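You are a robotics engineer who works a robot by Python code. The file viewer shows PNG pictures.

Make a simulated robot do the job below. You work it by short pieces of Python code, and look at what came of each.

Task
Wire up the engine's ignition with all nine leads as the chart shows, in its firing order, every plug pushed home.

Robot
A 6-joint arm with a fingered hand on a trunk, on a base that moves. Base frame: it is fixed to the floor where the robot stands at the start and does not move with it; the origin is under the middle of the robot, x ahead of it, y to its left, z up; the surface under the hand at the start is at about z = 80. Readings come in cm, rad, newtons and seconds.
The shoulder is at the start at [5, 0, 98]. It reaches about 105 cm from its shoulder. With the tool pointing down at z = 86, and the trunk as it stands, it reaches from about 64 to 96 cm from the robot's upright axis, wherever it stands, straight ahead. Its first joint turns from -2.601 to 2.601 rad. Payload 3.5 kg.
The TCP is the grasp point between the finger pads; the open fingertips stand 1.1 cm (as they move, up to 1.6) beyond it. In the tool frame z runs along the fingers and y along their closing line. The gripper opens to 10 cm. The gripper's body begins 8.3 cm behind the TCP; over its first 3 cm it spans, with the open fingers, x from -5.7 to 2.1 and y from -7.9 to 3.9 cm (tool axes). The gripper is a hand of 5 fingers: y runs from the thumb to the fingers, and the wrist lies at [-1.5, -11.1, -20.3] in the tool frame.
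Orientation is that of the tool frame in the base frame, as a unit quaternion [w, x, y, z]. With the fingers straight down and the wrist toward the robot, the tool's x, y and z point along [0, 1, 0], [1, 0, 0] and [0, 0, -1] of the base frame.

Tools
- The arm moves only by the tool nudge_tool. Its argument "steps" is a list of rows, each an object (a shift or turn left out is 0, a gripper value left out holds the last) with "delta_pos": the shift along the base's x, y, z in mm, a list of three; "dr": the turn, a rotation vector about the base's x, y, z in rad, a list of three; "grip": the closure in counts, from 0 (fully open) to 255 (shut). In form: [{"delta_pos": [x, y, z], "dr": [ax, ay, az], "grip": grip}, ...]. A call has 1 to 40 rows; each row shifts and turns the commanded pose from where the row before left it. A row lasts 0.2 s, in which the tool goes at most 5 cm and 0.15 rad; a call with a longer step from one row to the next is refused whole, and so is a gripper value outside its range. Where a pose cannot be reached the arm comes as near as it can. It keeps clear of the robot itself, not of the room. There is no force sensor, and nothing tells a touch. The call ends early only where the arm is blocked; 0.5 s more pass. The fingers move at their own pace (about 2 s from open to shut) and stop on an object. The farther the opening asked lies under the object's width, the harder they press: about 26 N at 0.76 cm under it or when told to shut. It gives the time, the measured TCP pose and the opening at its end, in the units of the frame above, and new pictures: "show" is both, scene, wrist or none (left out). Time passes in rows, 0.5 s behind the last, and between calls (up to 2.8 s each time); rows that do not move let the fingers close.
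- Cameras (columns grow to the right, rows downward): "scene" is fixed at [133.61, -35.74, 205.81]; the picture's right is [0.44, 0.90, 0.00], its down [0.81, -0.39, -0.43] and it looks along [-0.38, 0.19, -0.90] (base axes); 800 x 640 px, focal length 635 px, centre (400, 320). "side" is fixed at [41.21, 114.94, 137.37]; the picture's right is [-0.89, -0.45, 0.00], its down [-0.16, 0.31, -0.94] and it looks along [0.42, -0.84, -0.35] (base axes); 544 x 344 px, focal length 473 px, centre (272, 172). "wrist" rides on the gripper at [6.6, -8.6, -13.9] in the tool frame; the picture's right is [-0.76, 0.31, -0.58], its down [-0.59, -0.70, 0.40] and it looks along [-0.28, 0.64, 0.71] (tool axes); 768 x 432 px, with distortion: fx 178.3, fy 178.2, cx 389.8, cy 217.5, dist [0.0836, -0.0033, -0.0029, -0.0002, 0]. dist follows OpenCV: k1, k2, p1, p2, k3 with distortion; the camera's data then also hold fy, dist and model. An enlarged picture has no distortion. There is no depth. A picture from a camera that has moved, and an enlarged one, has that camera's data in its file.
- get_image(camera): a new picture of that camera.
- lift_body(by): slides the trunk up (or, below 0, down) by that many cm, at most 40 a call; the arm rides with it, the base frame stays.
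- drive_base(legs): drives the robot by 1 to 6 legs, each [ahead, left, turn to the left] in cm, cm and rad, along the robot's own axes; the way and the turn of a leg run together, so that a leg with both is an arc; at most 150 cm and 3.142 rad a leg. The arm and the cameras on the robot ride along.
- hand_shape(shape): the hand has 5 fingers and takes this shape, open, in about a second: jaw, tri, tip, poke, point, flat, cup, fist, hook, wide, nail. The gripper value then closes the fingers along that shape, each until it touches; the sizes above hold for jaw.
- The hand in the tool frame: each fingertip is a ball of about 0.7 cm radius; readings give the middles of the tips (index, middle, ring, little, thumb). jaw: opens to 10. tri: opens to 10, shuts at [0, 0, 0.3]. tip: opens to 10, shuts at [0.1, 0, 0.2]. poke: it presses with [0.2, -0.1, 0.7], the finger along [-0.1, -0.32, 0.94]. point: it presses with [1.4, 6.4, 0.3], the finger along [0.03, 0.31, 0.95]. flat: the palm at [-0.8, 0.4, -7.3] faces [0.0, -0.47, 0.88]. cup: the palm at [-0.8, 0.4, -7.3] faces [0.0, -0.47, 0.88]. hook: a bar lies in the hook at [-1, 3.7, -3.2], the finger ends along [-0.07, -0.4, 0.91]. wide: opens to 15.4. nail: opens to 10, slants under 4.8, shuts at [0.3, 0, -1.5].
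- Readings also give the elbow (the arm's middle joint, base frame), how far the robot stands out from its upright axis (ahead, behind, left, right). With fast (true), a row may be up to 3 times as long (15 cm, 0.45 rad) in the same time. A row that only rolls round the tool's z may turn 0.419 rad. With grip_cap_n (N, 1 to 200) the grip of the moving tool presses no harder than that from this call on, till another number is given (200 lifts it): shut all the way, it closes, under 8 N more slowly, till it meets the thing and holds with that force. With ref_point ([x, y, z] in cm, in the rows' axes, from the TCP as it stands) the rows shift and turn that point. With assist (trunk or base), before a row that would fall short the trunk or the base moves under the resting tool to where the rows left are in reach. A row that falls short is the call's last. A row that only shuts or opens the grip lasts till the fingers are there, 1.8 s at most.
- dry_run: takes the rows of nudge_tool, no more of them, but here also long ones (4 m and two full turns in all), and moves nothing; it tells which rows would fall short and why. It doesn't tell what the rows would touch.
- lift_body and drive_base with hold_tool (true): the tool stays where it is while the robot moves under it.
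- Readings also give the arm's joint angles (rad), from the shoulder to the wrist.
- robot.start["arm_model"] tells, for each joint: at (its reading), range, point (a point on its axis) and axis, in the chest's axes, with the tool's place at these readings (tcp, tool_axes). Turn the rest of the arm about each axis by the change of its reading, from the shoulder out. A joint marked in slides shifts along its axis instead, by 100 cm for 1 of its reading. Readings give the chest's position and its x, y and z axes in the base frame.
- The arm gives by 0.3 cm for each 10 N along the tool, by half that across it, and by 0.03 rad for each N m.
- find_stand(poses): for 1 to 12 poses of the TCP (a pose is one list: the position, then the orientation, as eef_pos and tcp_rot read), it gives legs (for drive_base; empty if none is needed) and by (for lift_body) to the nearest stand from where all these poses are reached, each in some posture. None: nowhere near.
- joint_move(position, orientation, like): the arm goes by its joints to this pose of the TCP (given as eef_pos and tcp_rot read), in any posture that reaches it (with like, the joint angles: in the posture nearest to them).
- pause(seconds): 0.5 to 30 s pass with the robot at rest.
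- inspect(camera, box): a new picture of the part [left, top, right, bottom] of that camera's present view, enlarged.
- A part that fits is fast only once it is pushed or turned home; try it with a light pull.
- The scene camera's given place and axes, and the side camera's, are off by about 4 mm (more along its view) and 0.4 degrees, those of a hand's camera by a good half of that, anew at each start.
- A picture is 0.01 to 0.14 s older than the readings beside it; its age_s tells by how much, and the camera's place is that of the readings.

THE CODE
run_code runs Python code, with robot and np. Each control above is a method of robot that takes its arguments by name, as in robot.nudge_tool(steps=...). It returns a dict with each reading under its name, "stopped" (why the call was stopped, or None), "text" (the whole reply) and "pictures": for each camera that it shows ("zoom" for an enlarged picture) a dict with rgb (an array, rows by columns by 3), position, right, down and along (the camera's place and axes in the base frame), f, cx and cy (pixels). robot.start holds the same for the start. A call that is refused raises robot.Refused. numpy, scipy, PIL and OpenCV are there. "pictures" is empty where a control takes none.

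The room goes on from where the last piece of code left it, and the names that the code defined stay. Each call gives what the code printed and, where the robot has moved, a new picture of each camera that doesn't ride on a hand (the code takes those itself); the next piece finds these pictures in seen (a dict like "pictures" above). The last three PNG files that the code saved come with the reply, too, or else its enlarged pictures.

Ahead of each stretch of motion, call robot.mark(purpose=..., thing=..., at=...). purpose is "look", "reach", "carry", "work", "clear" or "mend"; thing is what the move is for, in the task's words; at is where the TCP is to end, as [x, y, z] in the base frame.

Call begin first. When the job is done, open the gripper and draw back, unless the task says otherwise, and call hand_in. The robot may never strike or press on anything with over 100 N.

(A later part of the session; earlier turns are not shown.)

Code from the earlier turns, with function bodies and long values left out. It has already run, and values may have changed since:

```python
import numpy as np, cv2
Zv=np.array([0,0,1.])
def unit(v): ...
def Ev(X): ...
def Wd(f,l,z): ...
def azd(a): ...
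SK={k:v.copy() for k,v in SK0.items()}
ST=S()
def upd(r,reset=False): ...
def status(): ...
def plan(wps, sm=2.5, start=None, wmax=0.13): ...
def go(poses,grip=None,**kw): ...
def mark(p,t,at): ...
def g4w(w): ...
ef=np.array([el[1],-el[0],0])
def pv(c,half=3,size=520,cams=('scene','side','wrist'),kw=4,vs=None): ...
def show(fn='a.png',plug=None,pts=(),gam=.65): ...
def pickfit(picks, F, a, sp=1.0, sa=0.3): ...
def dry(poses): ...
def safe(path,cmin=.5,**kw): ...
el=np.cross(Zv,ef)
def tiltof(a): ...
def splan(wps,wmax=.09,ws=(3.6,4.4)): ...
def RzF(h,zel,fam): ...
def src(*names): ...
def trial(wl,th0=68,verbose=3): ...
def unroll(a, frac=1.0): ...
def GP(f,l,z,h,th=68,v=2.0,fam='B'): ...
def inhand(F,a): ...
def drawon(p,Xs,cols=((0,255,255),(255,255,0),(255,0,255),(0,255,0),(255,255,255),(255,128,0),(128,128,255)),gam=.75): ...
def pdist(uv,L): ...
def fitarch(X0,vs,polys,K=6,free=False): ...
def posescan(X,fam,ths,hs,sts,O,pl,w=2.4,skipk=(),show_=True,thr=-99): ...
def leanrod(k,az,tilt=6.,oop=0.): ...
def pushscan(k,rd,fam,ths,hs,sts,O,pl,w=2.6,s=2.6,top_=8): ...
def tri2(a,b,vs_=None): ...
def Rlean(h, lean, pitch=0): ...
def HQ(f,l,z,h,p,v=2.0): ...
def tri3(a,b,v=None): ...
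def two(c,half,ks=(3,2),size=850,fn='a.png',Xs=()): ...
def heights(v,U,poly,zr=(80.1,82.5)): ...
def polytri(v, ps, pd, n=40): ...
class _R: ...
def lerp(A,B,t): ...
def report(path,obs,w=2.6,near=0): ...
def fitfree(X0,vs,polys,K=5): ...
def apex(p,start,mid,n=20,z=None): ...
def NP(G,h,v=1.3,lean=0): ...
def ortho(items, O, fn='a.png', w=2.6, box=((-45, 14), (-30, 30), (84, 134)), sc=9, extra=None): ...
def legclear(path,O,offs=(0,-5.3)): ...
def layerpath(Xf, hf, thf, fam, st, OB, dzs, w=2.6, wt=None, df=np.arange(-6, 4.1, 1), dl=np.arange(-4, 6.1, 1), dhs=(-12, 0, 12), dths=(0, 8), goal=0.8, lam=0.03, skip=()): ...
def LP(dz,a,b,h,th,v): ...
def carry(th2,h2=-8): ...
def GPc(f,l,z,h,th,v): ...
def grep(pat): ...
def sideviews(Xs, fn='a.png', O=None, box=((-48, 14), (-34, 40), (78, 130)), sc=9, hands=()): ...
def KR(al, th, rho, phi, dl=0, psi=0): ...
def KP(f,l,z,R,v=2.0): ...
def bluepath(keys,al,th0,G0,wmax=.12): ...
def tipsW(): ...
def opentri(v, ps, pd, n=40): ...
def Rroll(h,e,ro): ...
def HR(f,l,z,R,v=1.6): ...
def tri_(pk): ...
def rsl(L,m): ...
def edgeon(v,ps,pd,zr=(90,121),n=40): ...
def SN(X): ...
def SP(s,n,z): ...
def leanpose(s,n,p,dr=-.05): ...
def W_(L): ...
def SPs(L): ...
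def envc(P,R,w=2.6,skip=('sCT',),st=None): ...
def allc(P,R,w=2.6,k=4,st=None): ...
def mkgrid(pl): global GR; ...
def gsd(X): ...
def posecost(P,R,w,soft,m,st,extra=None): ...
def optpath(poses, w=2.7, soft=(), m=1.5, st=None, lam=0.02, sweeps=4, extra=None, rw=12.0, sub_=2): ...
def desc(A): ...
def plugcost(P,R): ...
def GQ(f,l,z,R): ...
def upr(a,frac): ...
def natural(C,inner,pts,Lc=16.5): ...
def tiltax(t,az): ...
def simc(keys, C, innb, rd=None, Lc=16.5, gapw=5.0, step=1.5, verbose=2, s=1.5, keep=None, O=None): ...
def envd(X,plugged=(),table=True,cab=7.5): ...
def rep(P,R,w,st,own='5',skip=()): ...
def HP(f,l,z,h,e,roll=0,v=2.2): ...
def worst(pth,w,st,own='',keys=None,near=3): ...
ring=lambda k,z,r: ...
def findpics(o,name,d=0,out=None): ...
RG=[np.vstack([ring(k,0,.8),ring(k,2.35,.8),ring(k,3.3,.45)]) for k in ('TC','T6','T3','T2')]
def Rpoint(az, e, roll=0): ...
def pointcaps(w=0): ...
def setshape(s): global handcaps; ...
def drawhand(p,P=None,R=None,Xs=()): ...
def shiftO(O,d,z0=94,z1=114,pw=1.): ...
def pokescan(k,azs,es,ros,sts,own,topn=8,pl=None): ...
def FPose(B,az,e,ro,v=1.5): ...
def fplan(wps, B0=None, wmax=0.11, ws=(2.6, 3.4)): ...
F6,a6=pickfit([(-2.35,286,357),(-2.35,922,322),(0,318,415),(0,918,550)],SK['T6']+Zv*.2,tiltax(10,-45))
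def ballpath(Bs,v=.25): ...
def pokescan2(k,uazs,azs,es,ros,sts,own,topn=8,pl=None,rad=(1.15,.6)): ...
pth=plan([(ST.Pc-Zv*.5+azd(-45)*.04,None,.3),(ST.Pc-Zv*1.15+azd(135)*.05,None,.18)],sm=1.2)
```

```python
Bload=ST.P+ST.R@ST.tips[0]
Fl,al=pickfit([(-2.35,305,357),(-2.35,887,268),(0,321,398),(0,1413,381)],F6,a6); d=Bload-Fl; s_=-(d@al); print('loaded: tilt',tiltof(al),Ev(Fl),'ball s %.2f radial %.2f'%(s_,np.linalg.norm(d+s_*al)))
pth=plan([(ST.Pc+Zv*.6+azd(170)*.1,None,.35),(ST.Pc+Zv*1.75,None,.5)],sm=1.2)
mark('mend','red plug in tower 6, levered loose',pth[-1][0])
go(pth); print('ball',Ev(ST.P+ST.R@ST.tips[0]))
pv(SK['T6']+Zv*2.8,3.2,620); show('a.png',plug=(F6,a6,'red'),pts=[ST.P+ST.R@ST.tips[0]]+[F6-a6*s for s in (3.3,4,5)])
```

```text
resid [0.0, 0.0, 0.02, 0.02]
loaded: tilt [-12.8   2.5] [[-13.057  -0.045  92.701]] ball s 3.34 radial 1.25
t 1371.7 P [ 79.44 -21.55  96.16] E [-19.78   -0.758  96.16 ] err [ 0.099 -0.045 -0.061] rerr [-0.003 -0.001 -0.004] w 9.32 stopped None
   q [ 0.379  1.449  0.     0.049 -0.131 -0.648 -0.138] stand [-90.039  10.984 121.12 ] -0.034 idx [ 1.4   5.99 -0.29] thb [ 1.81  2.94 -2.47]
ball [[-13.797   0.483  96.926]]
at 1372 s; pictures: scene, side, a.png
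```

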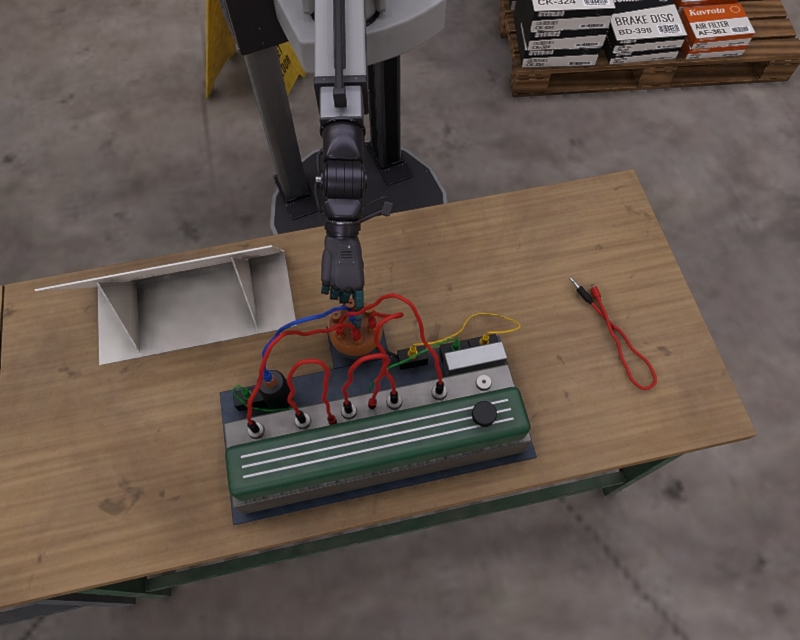

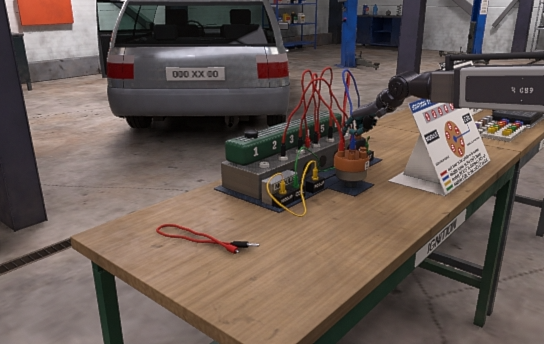

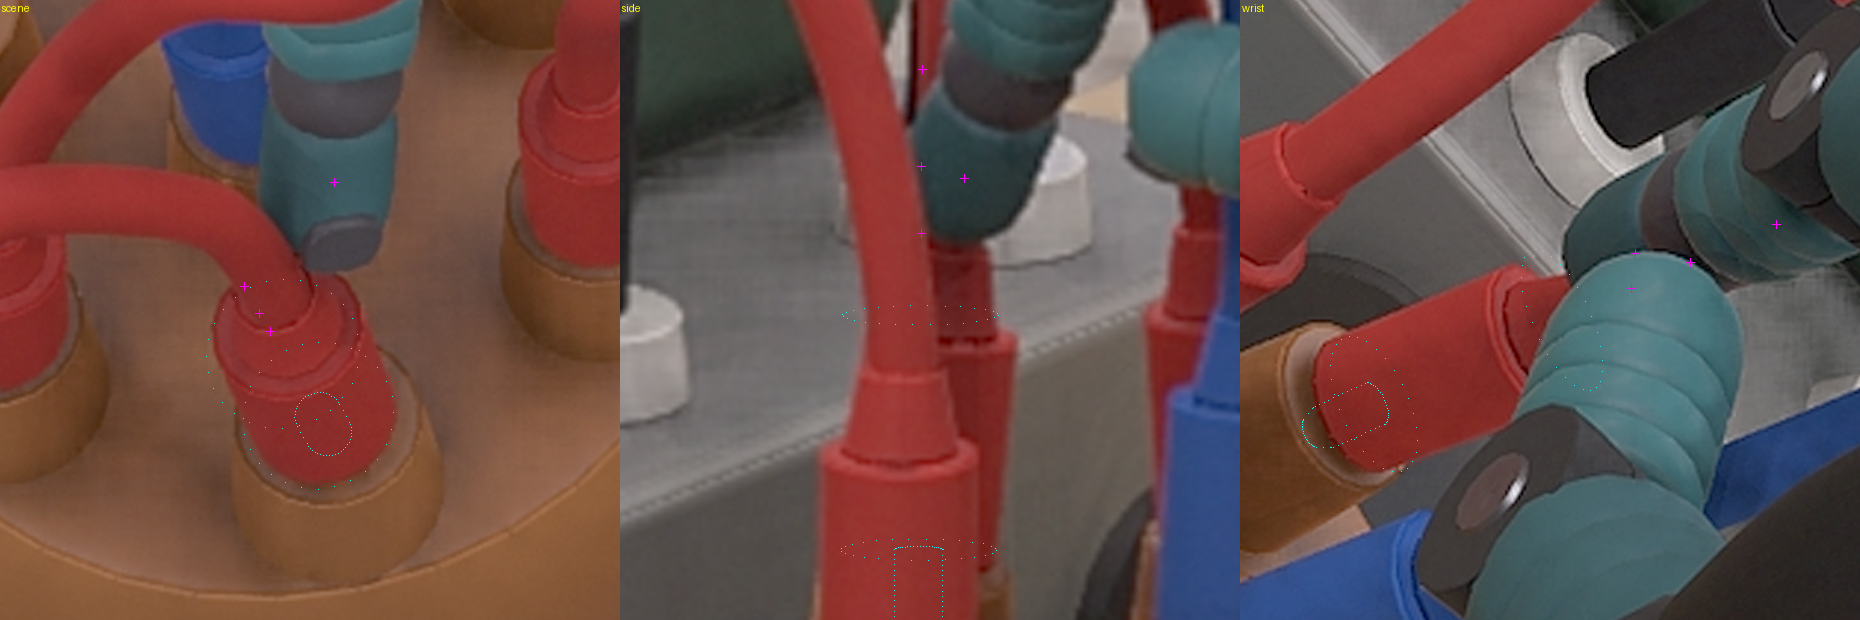

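```python
F6n,a6n=pickfit([(-2.35,288,330),(-2.35,940,342),(0,318,418),(0,925,570)],F6,a6); print('T6',Ev(F6n),tiltof(a6n))
pv(SK['TC']+Zv*2.0,3.2,620); show('a.png',plug=(SK['TC'],-Zv,'blue'),pts=[ST.P+ST.R@ST.tips[0]])
pv(SK['T6']+Zv*1.2,2.4,620); show('b.png',plug=(SK['T6'],-Zv,'red'))
```

```text
resid [0.02, 0.04, 0.02, 0.04]
T6 [[-13.21   -0.09   92.508]] [-0.8  3.9]
at 1372 s; pictures: a.png, b.png
```

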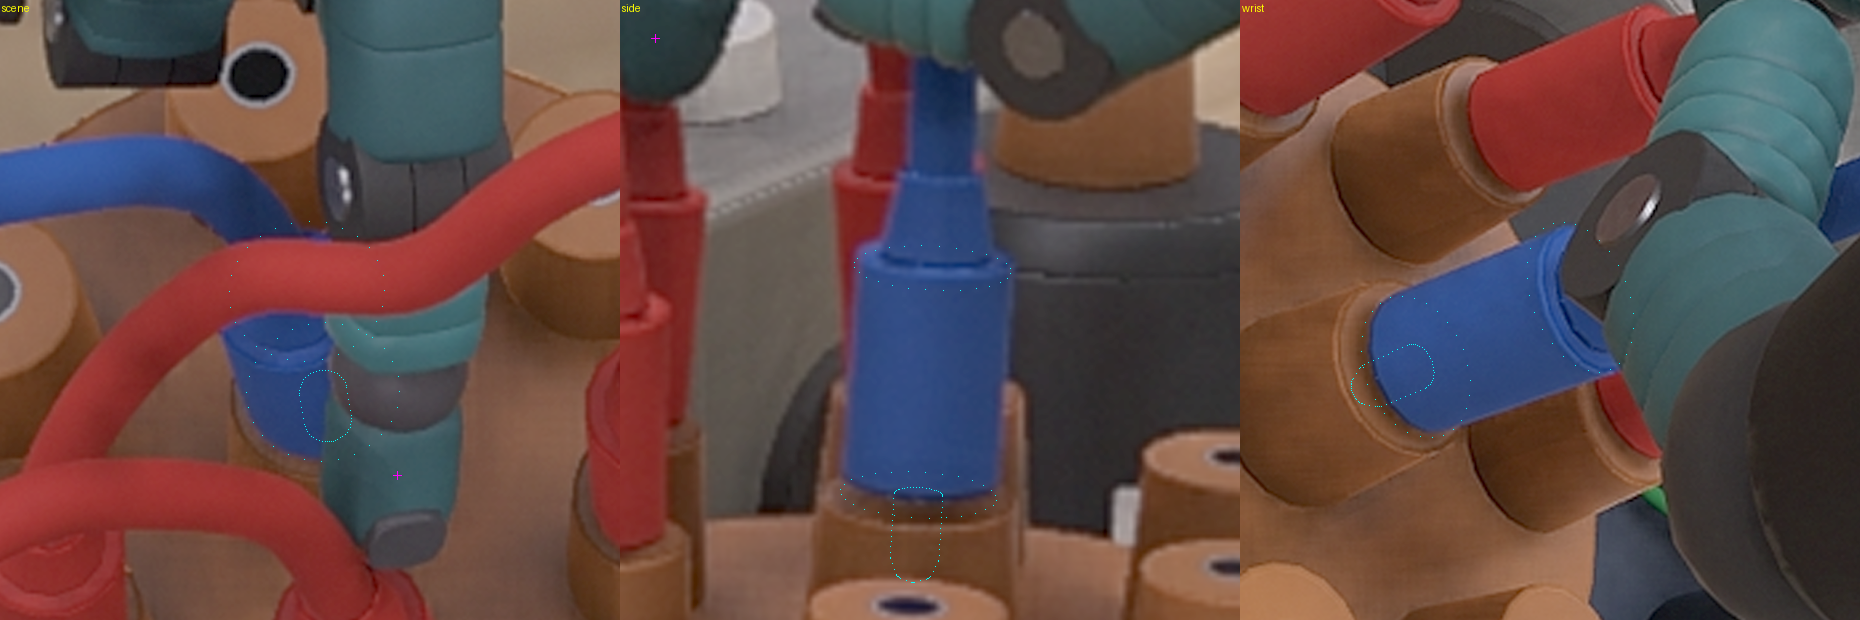

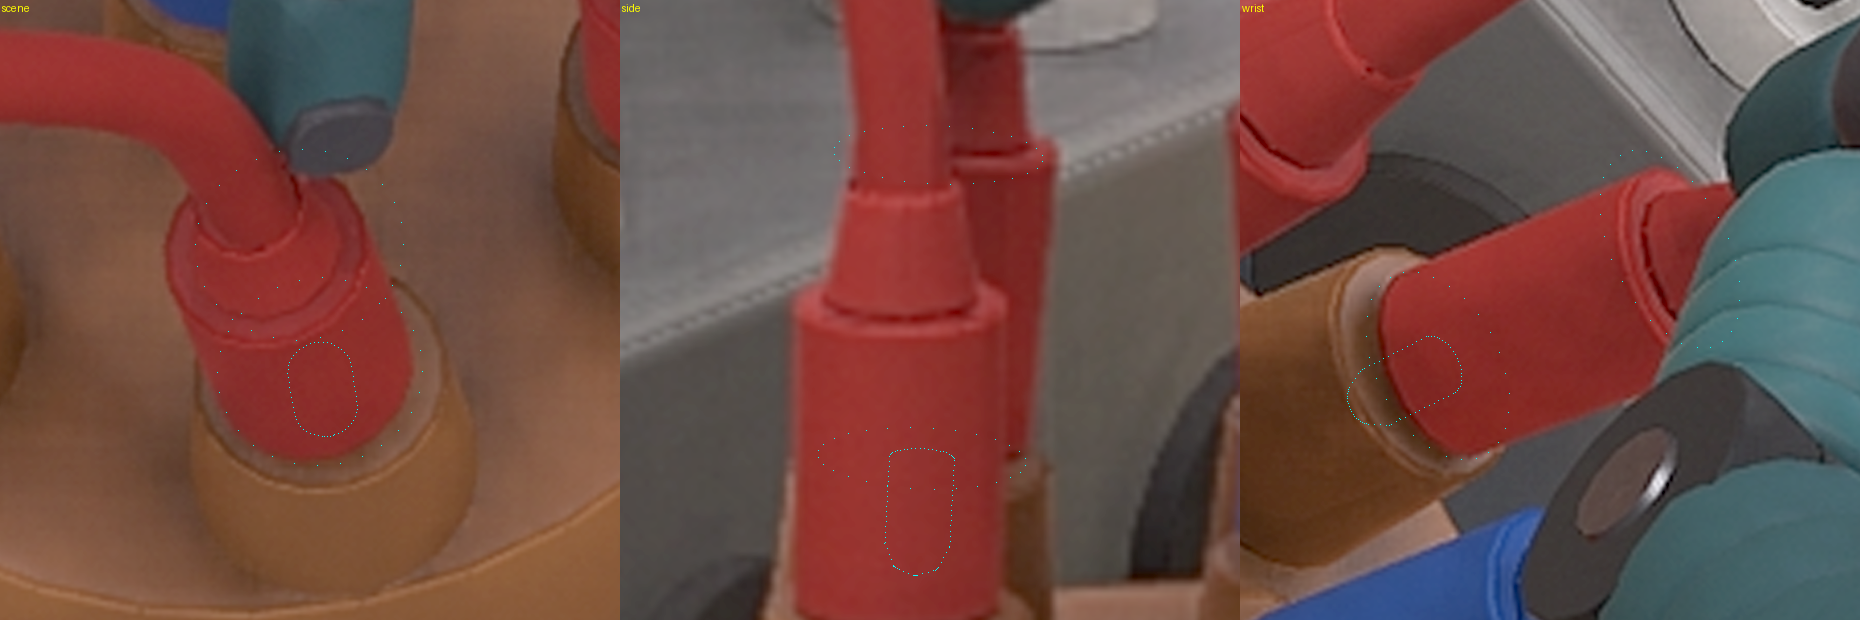

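```python
pv(SK['TC']+Zv*2.0,3.2,620)
Fb,ab=pickfit([(-2.35,934,261),(0,921,482),(-2.35,1590,298),(0,1416,366),(None,300,300)],SK['TC']+Zv*.12,tiltax(5,-70)); print(Ev(Fb),tiltof(ab))
FP=ST.tips[0].copy()
up=-ab; u=azd(125); un=unit(u-up*(u@up)); Bh=Fb+up*4.35+un*1.05; print(Ev(Bh))
pth=fplan([FPose(Wd(-15.3,1.3,98.2),-27,63,-115,.8),FPose(Wd(-17.2,1.6,98.0),-29,65,-115,.7),FPose(Bh,-30,66,-115,.4)],ws=(1.8,2.4))
print(worst(pth,2,ST.st))
mark('mend','blue plug in the centre tower, levered loose',pth[-1][0])
if safe(pth,.0,w=2.,skip=('pT6','pTC')):
    go(pth); print('ball',Ev(ST.P+ST.R@ST.tips[0]))
    pv(SK['TC']+Zv*2.6,3.2,620); show('a.png',plug=(Fb,ab,'blue'),pts=[ST.P+ST.R@ST.tips[0]])
```

```text
resid [0.0, 0.03, 0.01, 0.03, 0.01]
[[-17.073   0.102  92.651]] [-3.4  4.6]
[[-17.412   0.606  97.084]]
{'2': (1.8, 'idx', 0), '6': (0.1, 'idx', 0), '5': (16.3, 'idx', 0), '4': (12.8, 'idx', 0), '3': (1.3, 'idx', 4), 'b': (-0.2, 'idx', 12)}
rows 13 clear (0.65, 'pT3', 'idx', 3) qmargin (np.float64(0.111), 8, array([ 0.36,  1.48,  0.  ,  0.02, -0.2 , -0.75, -0.01])) jump 0.03 qend [ 0.36  1.47  0.    0.02 -0.19 -0.75 -0.01]
   self 4.91
t 1374.6 P [ 75.95 -19.98  96.66] E [-23.54   -0.049  96.66 ] err [-0.011  0.064 -0.008] rerr [ 0.005  0.001 -0.003] w 0.0 stopped None
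   q [ 0.363  1.471  0.     0.023 -0.195 -0.754 -0.007] stand [-90.039  10.984 121.12 ] -0.034 idx [ 1.44  6.26 -0.31] thb [ 1.81  2.94 -2.47]
ball [[-17.162   0.654  97.096]]
at 1375 s; pictures: scene, side, a.png
```

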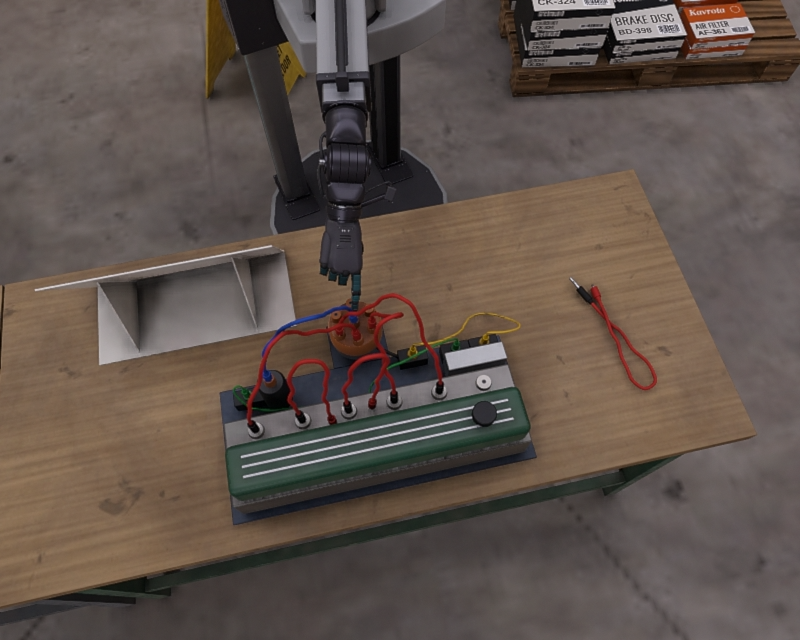

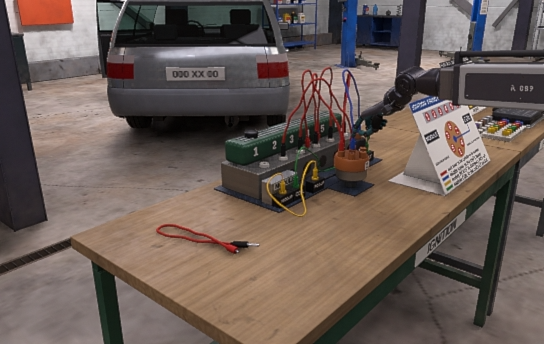

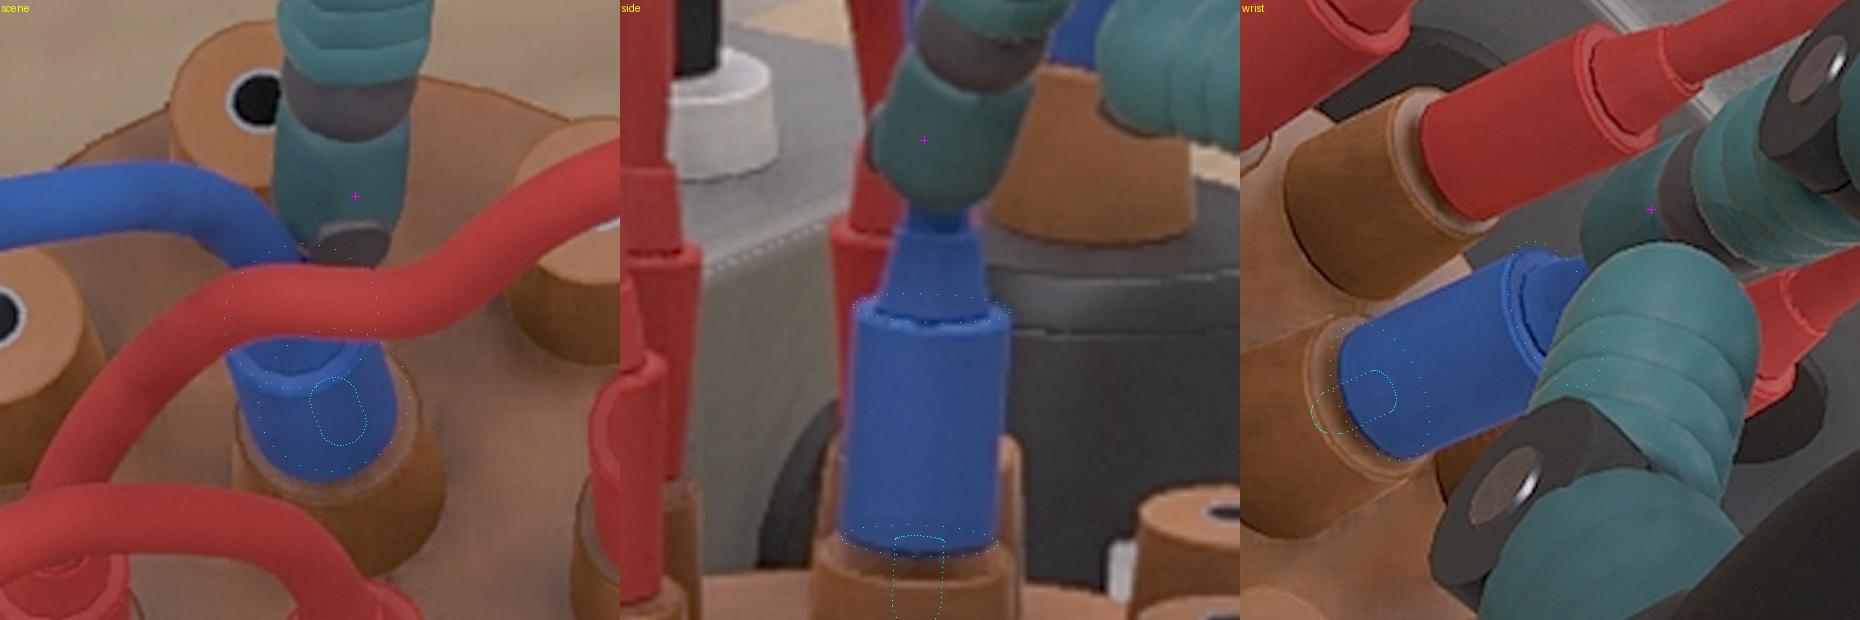

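```python
P0=ST.Pc.copy()
pth=plan([(P0-Zv*.6+azd(180)*.08,None,.3),(P0-Zv*1.65+azd(205)*.62+azd(110)*.2,None,.2)],sm=1.2)
mark('work','blue plug in the centre tower',pth[-1][0])
if dry(pth):
    go(pth); print('ball',Ev(ST.P+ST.R@ST.tips[0]))
    pv(SK['TC']+Zv*2.2,3.2,620); show('a.png',plug=(SK['TC'],-Zv,'blue'),pts=[ST.P+ST.R@ST.tips[0]])
```

```text
t 1377.0 P [ 75.32 -19.9   95.45] E [-24.171  -0.118  95.45 ] err [-0.011  0.068  0.432] rerr [-0.003 -0.019 -0.004] w 0.0 stopped None
   q [ 0.365  1.438  0.     0.017 -0.202 -0.703  0.005] stand [-90.107  10.967 121.07 ] -0.034 idx [ 1.46  6.75 -0.47] thb [ 1.81  2.94 -2.47]
ball [[-17.327   0.574  96.216]]
at 1377 s; pictures: scene, side, a.png
```

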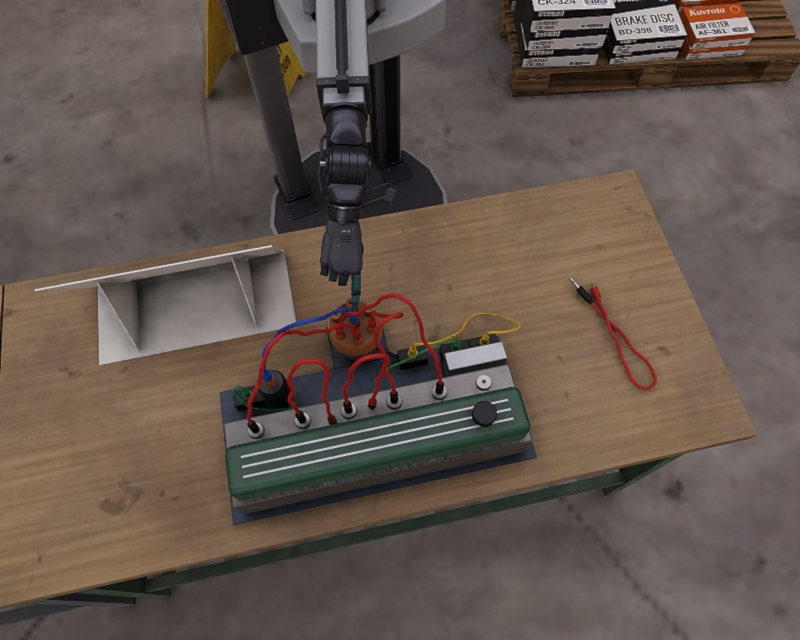

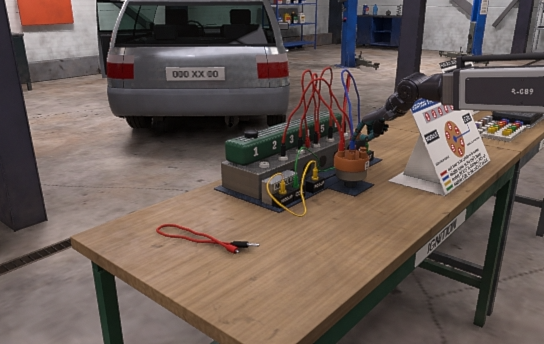

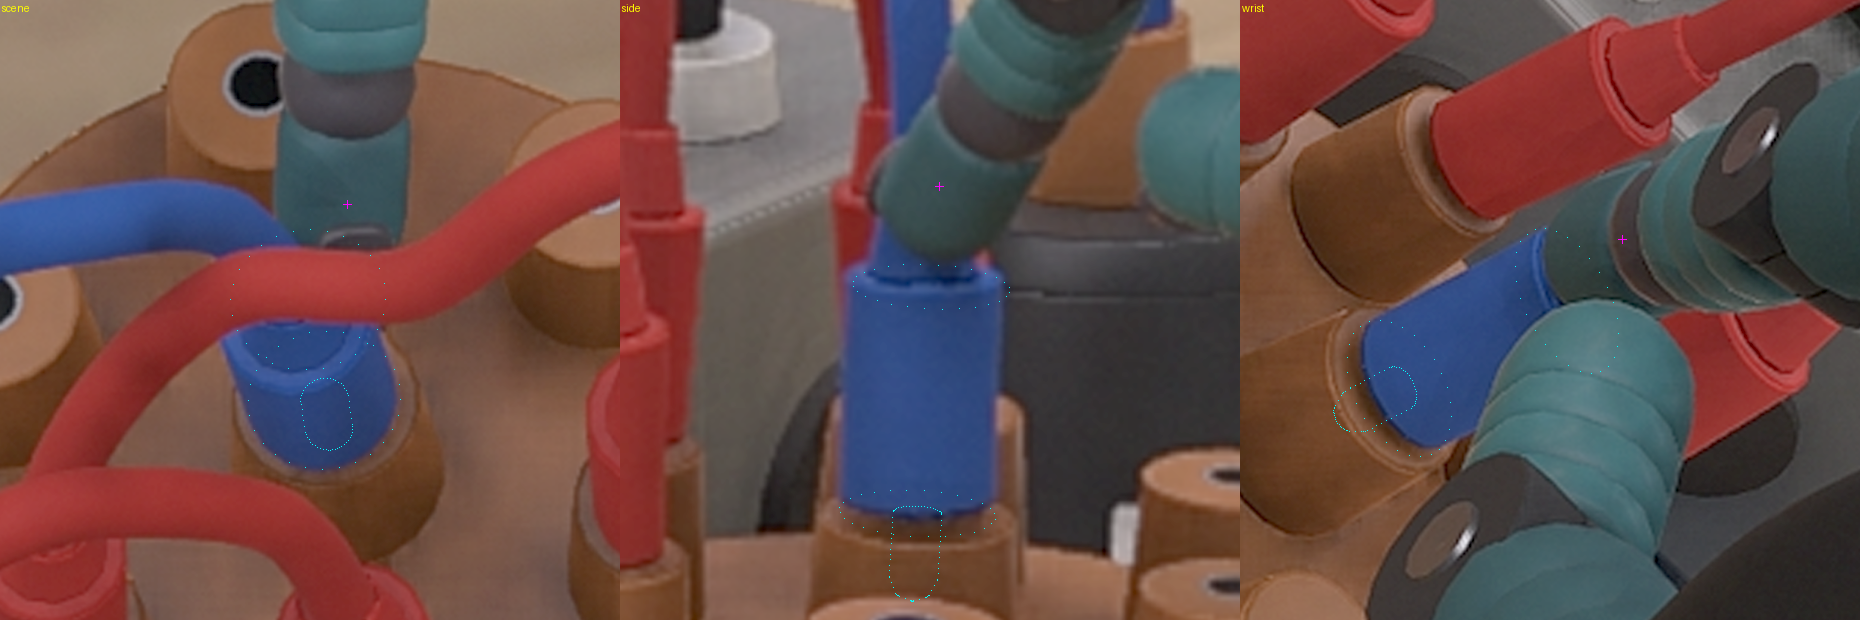

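```python
P0=ST.Pc.copy()
pth=plan([(P0+azd(125)*.5-Zv*.08,None,.15)],sm=1.2)
go(pth); print('ball',Ev(ST.P+ST.R@ST.tips[0]))
pv(SK['TC']+Zv*2.2,3.2,620); show('a.png',plug=(SK['TC'],-Zv,'blue'),pts=[ST.P+ST.R@ST.tips[0]])
```

```text
t 1378.5 P [ 75.16 -19.35  95.5 ] E [-24.456   0.379  95.5  ] err [0.012 0.153 0.562] rerr [-0.004 -0.022 -0.005] w 0.0 stopped None
   q [ 0.36   1.438  0.     0.014 -0.209 -0.7    0.016] stand [-90.088  10.972 121.07 ] -0.034 idx [ 1.39  6.39 -0.43] thb [ 1.81  2.94 -2.47]
ball [[-17.975   1.03   96.229]]
at 1378 s; pictures: scene, side, a.png
```

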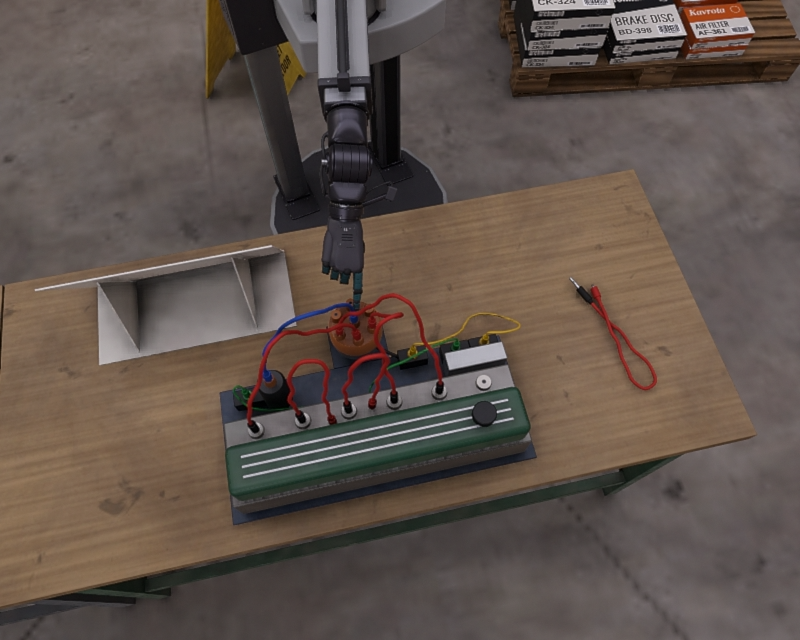

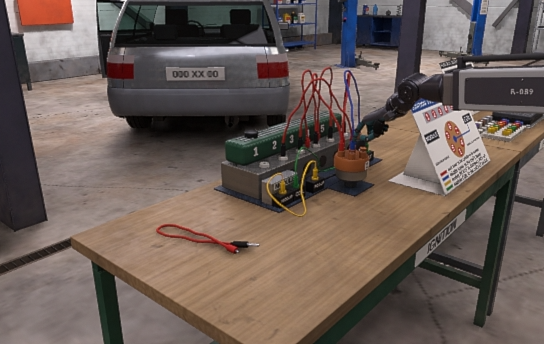

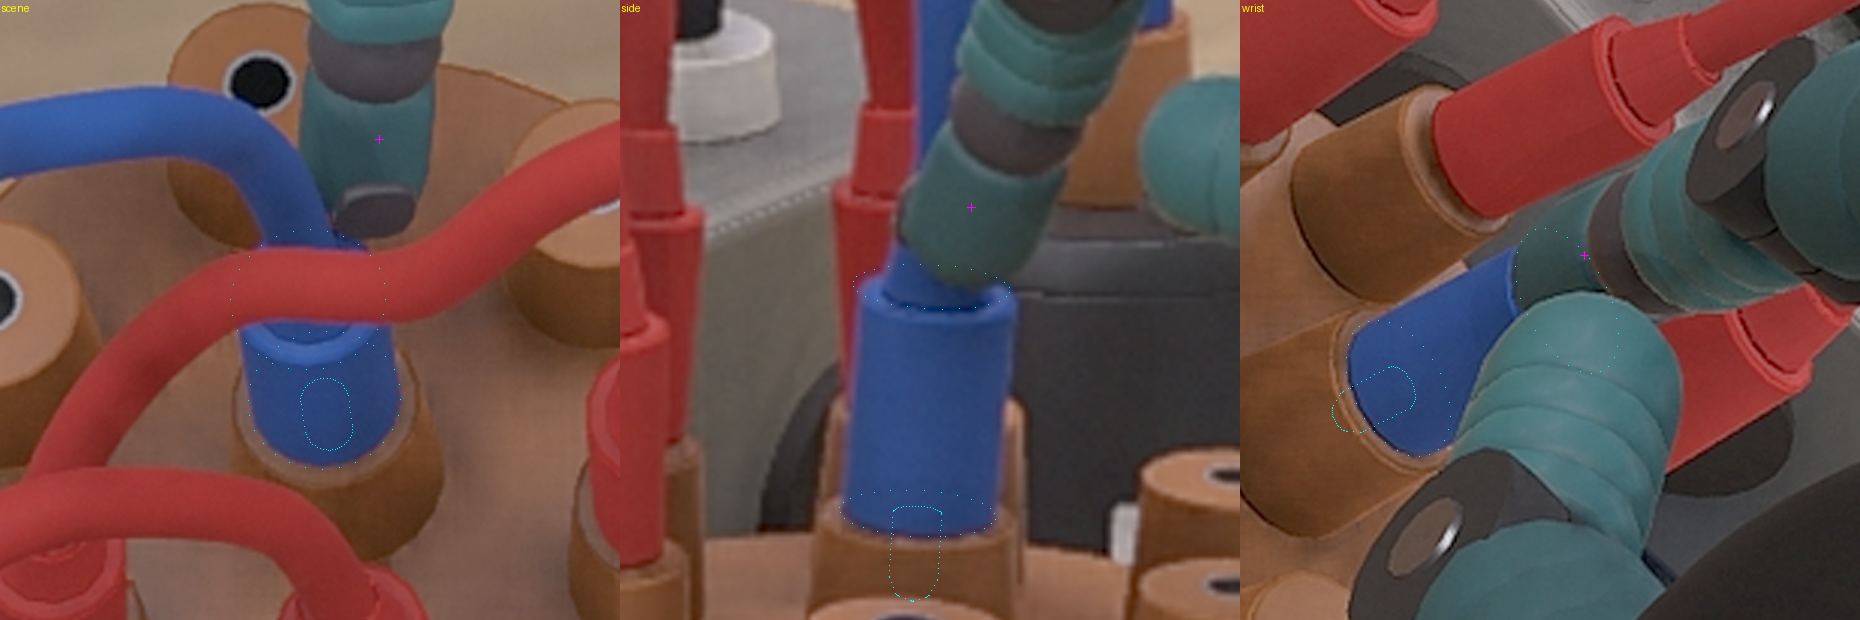

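```python
P0=ST.Pc.copy(); FP=np.array([1.4,6.3,-.33])
pth=plan([(P0+Zv*1.0+azd(0)*.2,None,.35),(P0+Zv*2.2+azd(120)*.5,None,.7),(P0+Zv*6.5+azd(130)*2.0,None,1.4)],sm=1.5)
mark('clear','blue plug in the centre tower',pth[-1][0])
if safe(pth[4:],0,w=2.,skip=('pTC',)) and dry(pth):
    go(pth)
    c=SK['TC']+Zv*1.5+ef*1
    v=two(c,5.5,ks=(6,6),size=950,Xs=RG)
```

```text
rows 6 clear (2.46, 'pT3', 'idx', 0) qmargin (np.float64(-0.014), 5, array([ 0.33,  1.56,  0.  , -0.  , -0.2 , -0.85,  0.  ])) jump 0.05 qend [ 0.33  1.56  0.   -0.   -0.2  -0.85  0.  ]
   self 4.89
at 1378 s; pictures: none, as the robot has not moved
```

```python
B0=ST.Pc+ST.Rc@FP
pth=fplan([FPose(B0+Zv*1.0+ef*.2,-30,66,-115,.35),FPose(B0+Zv*2.2+el*.4,-30,67,-113,.7),FPose(B0+Zv*7+el*1.8-ef*1.0,-30,72,-100,1.4)],ws=(1.6,2))
print(worst(pth[5:],2,ST.st))
mark('clear','blue plug in the centre tower',pth[-1][0])
if safe(pth[4:],0,w=2.,skip=('pTC',)) and dry(pth):
    go(pth)
    c=SK['TC']+Zv*1.5+ef*1
    v=two(c,5.5,ks=(6,6),size=950,Xs=RG)
```

```text
{'2': (4.0, 'idx', 0), '6': (4.1, 'idx', 0), '5': (20.4, 'idx', 0), '4': (17.1, 'idx', 0), '3': (2.7, 'idx', 0), 'b': (0.7, 'idx', 0)}
rows 9 clear (2.34, 'pT3', 'idx', 2) qmargin (np.float64(0.074), 3, array([ 0.33,  1.52,  0.  ,  0.01, -0.24, -0.85,  0.14])) jump 0.07 qend [ 0.29  1.6   0.    0.02 -0.27 -1.01  0.33]
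   self 5.02
t 1381.2 P [ 74.78 -15.97 102.22] E [-25.616   3.576 102.22 ] err [-0.212 -0.022 -0.013] rerr [-0.003  0.001 -0.004] w 9.3 stopped None
   q [ 0.286  1.604  0.     0.016 -0.279 -1.016  0.333] stand [-90.059  10.979 121.08 ] -0.034 idx [ 1.37  6.19 -0.38] thb [ 1.81  2.94 -2.47]
at 1381 s; pictures: scene, side, a.png
```

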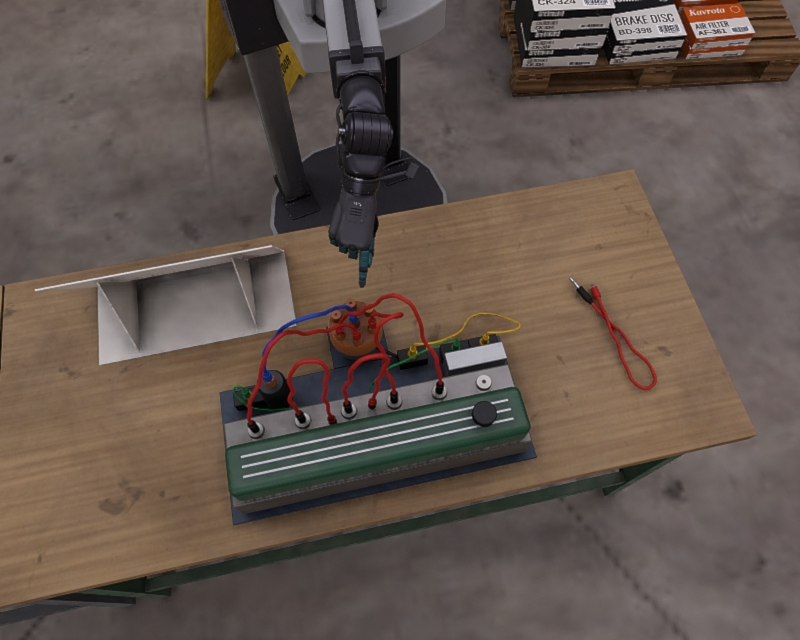

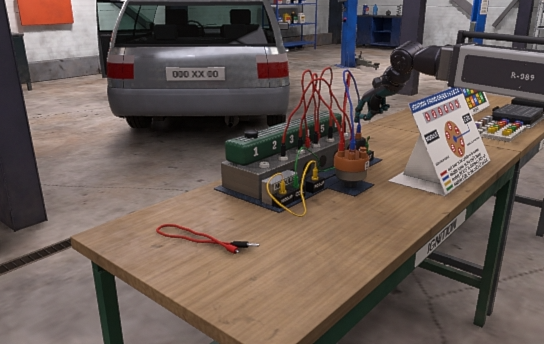

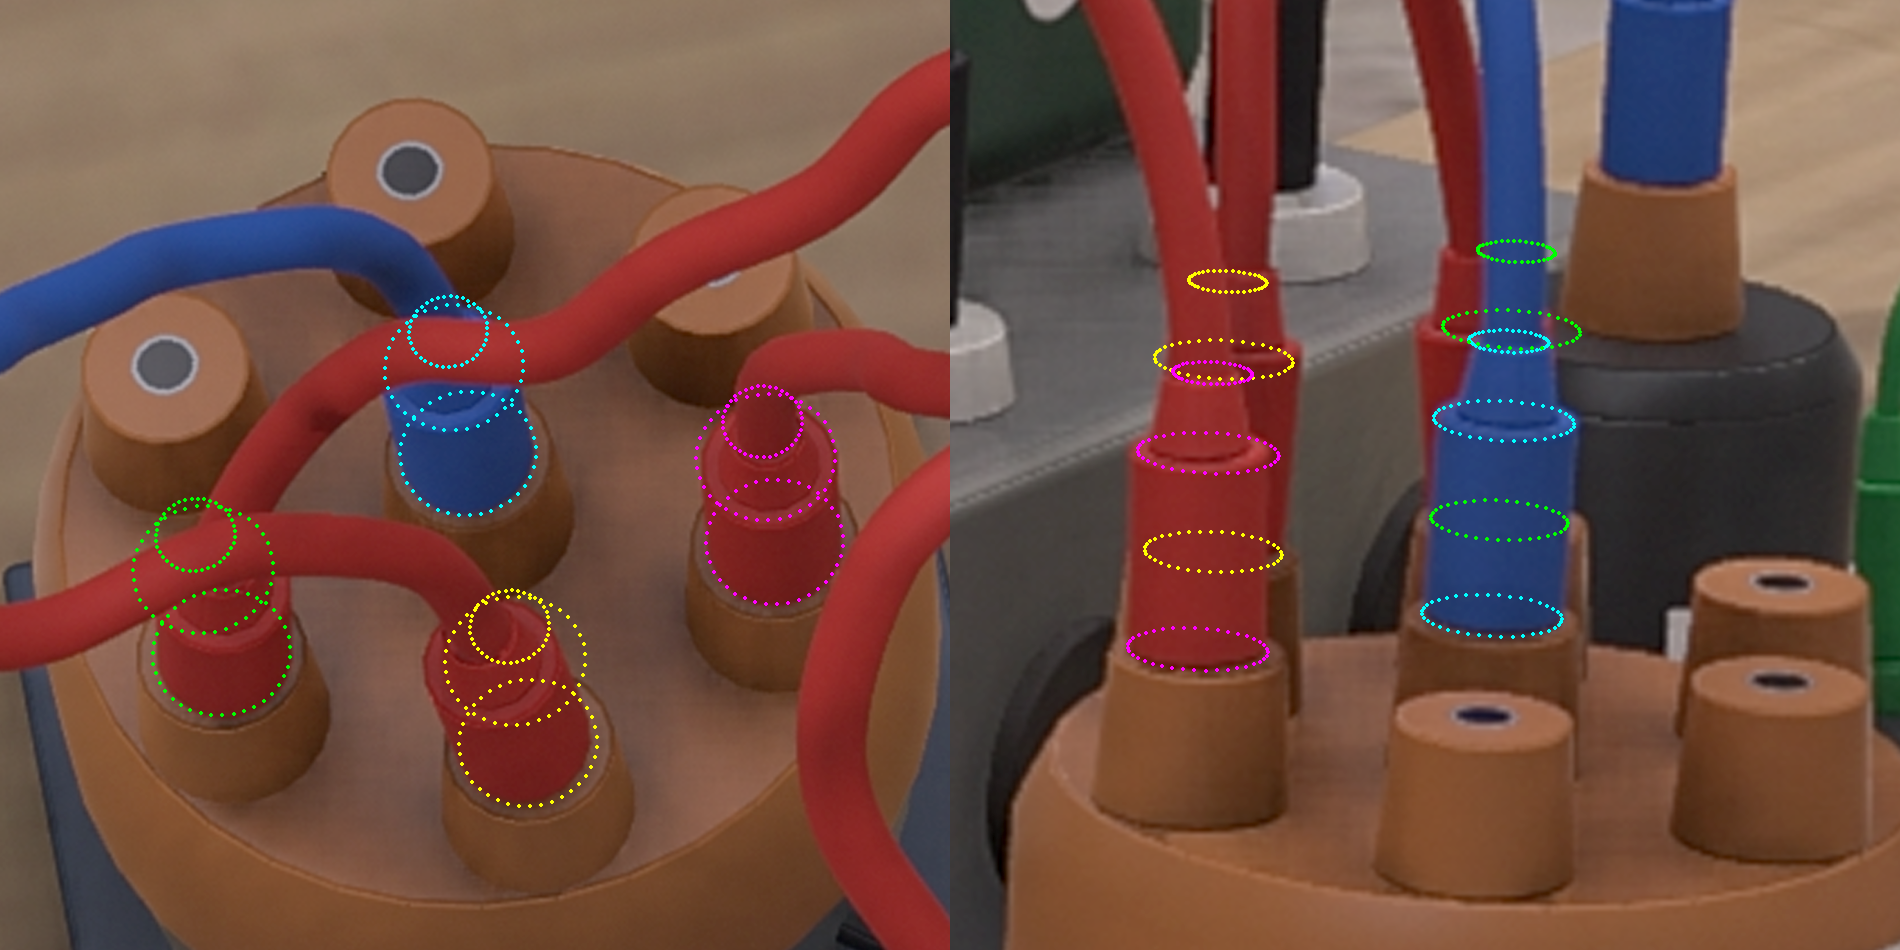

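```python
Rt=RzF(10,68,'B'); Pt=SK['TC']+Zv*1.5-Rt@np.array([0.02,-.03,.35])
mark('reach','blue plug in the centre tower',Pt)
r=robot.hand_shape(shape='tip'); upd(r); setshape('tip'); status()
wps=[HP(-22.5,1,100.5,12,68,v=1.5),(Pt+Zv*2.2-azd(10)*1.6,Rt,1.0),(Pt+Zv*.7-azd(10)*.4,Rt,.6)]
pth=splan(wps,wmax=.13); print(len(pth),worst(pth[:10],6,ST.st),worst(pth[10:],2.6,ST.st))
if safe(pth,0.1,w=2.6,skip=('pTC',)):
    go(pth,grip=g4w(2.5))
    pv(SK['TC']+Zv*1.8,3.2,620); show('a.png',plug=(SK['TC'],-Zv,'blue'),pts=list(tipsW()))
```

```text
t 1382.1 P [ 74.78 -15.97 102.18] E [-25.616   3.576 102.18 ] err [-0.212 -0.022 -0.053] rerr [-0.003  0.001 -0.002] w 9.84 stopped None
   q [ 0.286  1.602  0.     0.016 -0.278 -1.014  0.333] stand [-90.059  10.979 121.08 ] -0.034 idx [ 0.12  5.6  -0.21] thb [ 0.14 -5.39  0.46]
26 {'2': (6.2, 'idx', 9), '6': (8.4, 'idx', 9), '5': (22.3, 'plm', 7), '4': (20.9, 'plm', 3), '3': (7.2, 'idx', 5), 'b': (4.7, 'idx', 9)} {'2': (1.4, 'idx', 15), '6': (3.6, 'idx', 15), '5': (18.4, 'idx', 13), '4': (16.0, 'idx', 13), '3': (2.0, 'thb', 15), 'b': (1.1, 'idx', 15)}
rows 26 clear (0.62, 'pT2', 'idx', 24) qmargin (np.float64(0.079), 4, array([ 0.28,  1.59,  0.  ,  0.02, -0.33, -0.99,  0.53])) jump 0.15 qend [ 0.25  1.43  0.    0.09 -0.66 -1.02  1.71]
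   self 5.38
t 1387.5 P [ 81.66 -21.46  95.2 ] E [-17.642  -0.151  95.2  ] err [-0.142  0.002  0.182] rerr [-0.001  0.003  0.002] w 2.29 stopped None
   q [ 0.25   1.436  0.     0.094 -0.658 -1.026  1.707] stand [-90.039  10.984 121.08 ] -0.034 idx [0.02 1.99 0.41] thb [ 0.08 -2.03  0.28]
at 1388 s; pictures: scene, side, a.png
```

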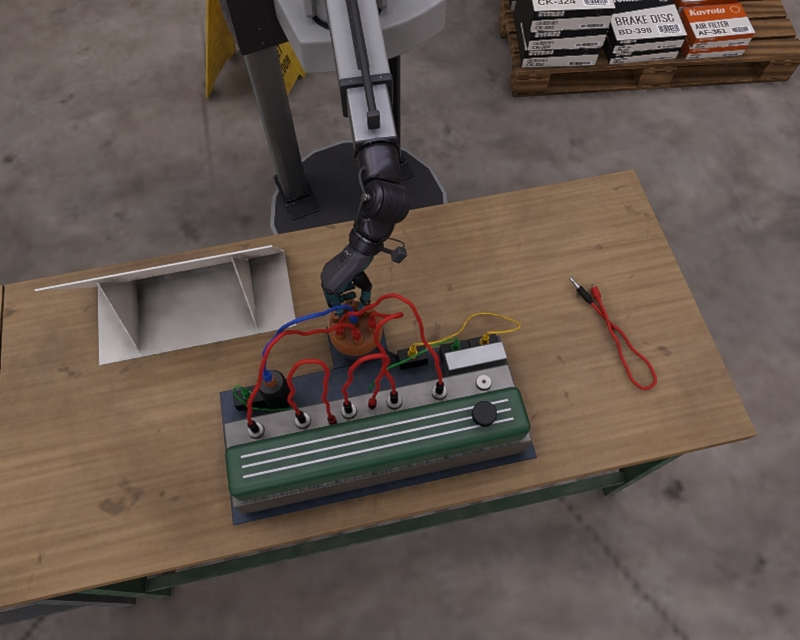

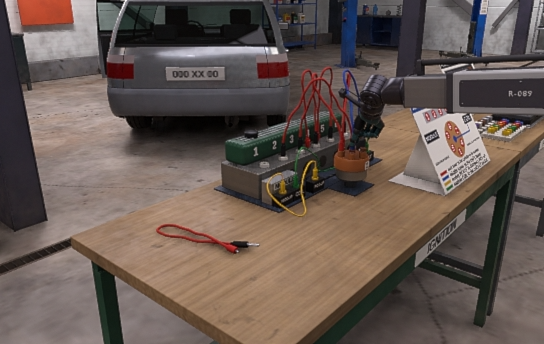

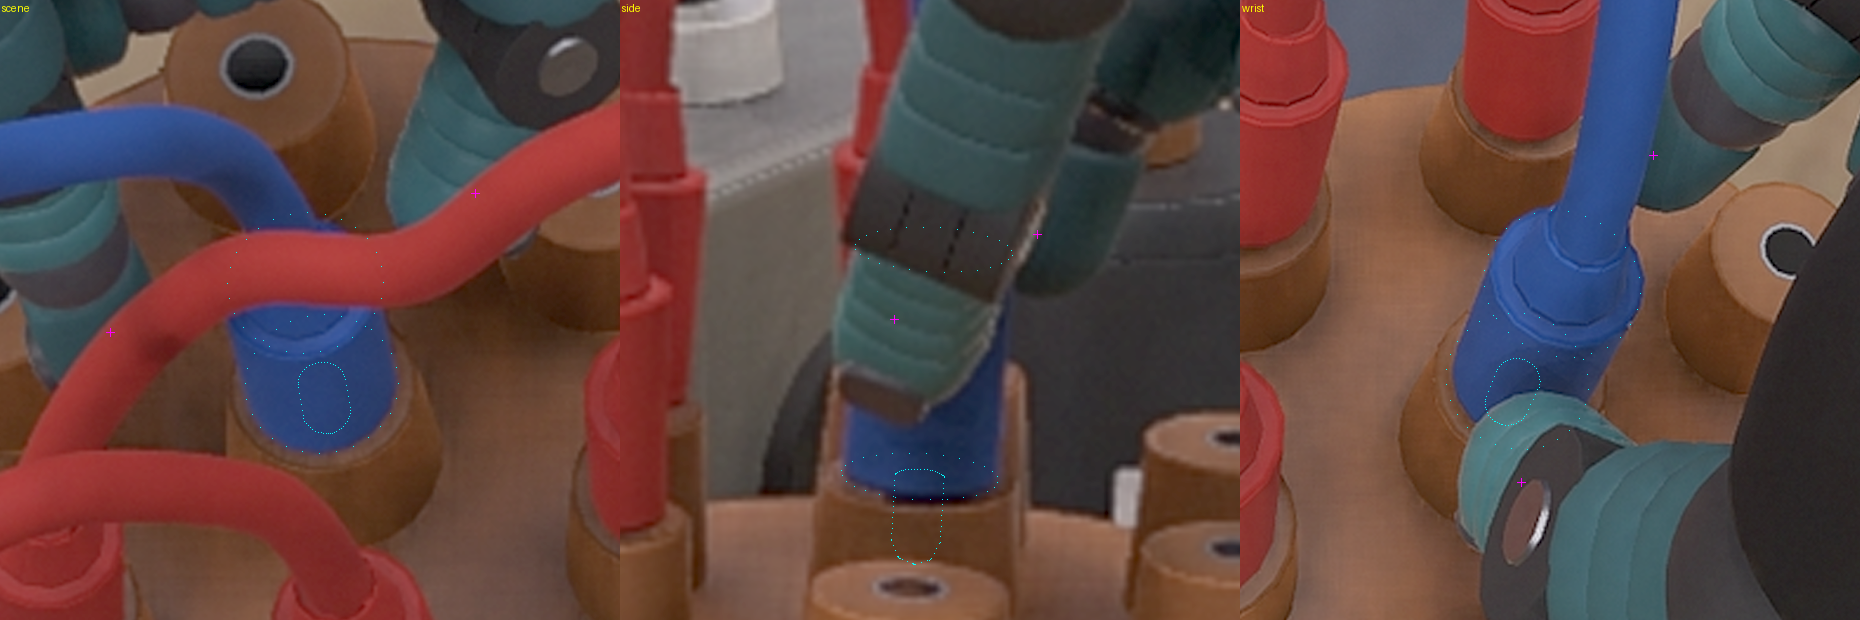

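```python
go(plan([(ST.Pc+ef*.6+el*.15-Zv*.8,None,.4)],sm=1.3))
pv(SK['TC']+Zv*1.8,3.2,620); show('a.png',plug=(SK['TC'],-Zv,'blue'),pts=list(tipsW())+[tipsW().mean(0)])
print(Ev(tipsW()),Ev(tipsW().mean(0)))
```

```text
t 1388.6 P [ 82.5  -21.25  94.38] E [-16.875   0.249  94.38 ] err [0.079 0.206 0.162] rerr [-0.001  0.003  0.002] w 2.29 stopped None
   q [ 0.243  1.424  0.     0.101 -0.665 -1.021  1.721] stand [-90.039  10.984 121.08 ] -0.034 idx [0.02 1.99 0.41] thb [ 0.08 -2.03  0.28]
Traceback (most recent call last):
  File "code634", line 2, in <module>
    pv(SK['TC']+Zv*1.8,3.2,620); show('a.png',plug=(SK['TC'],-Zv,'blue'),pts=list(tipsW())+[tipsW().mean(0)])
                                                                                            ^^^^^^^^^^^^
AttributeError: 'list' object has no attribute 'mean'
at 1389 s; pictures: scene, side, 2898_zoom.png, 2899_zoom.png, 2900_zoom.png
```

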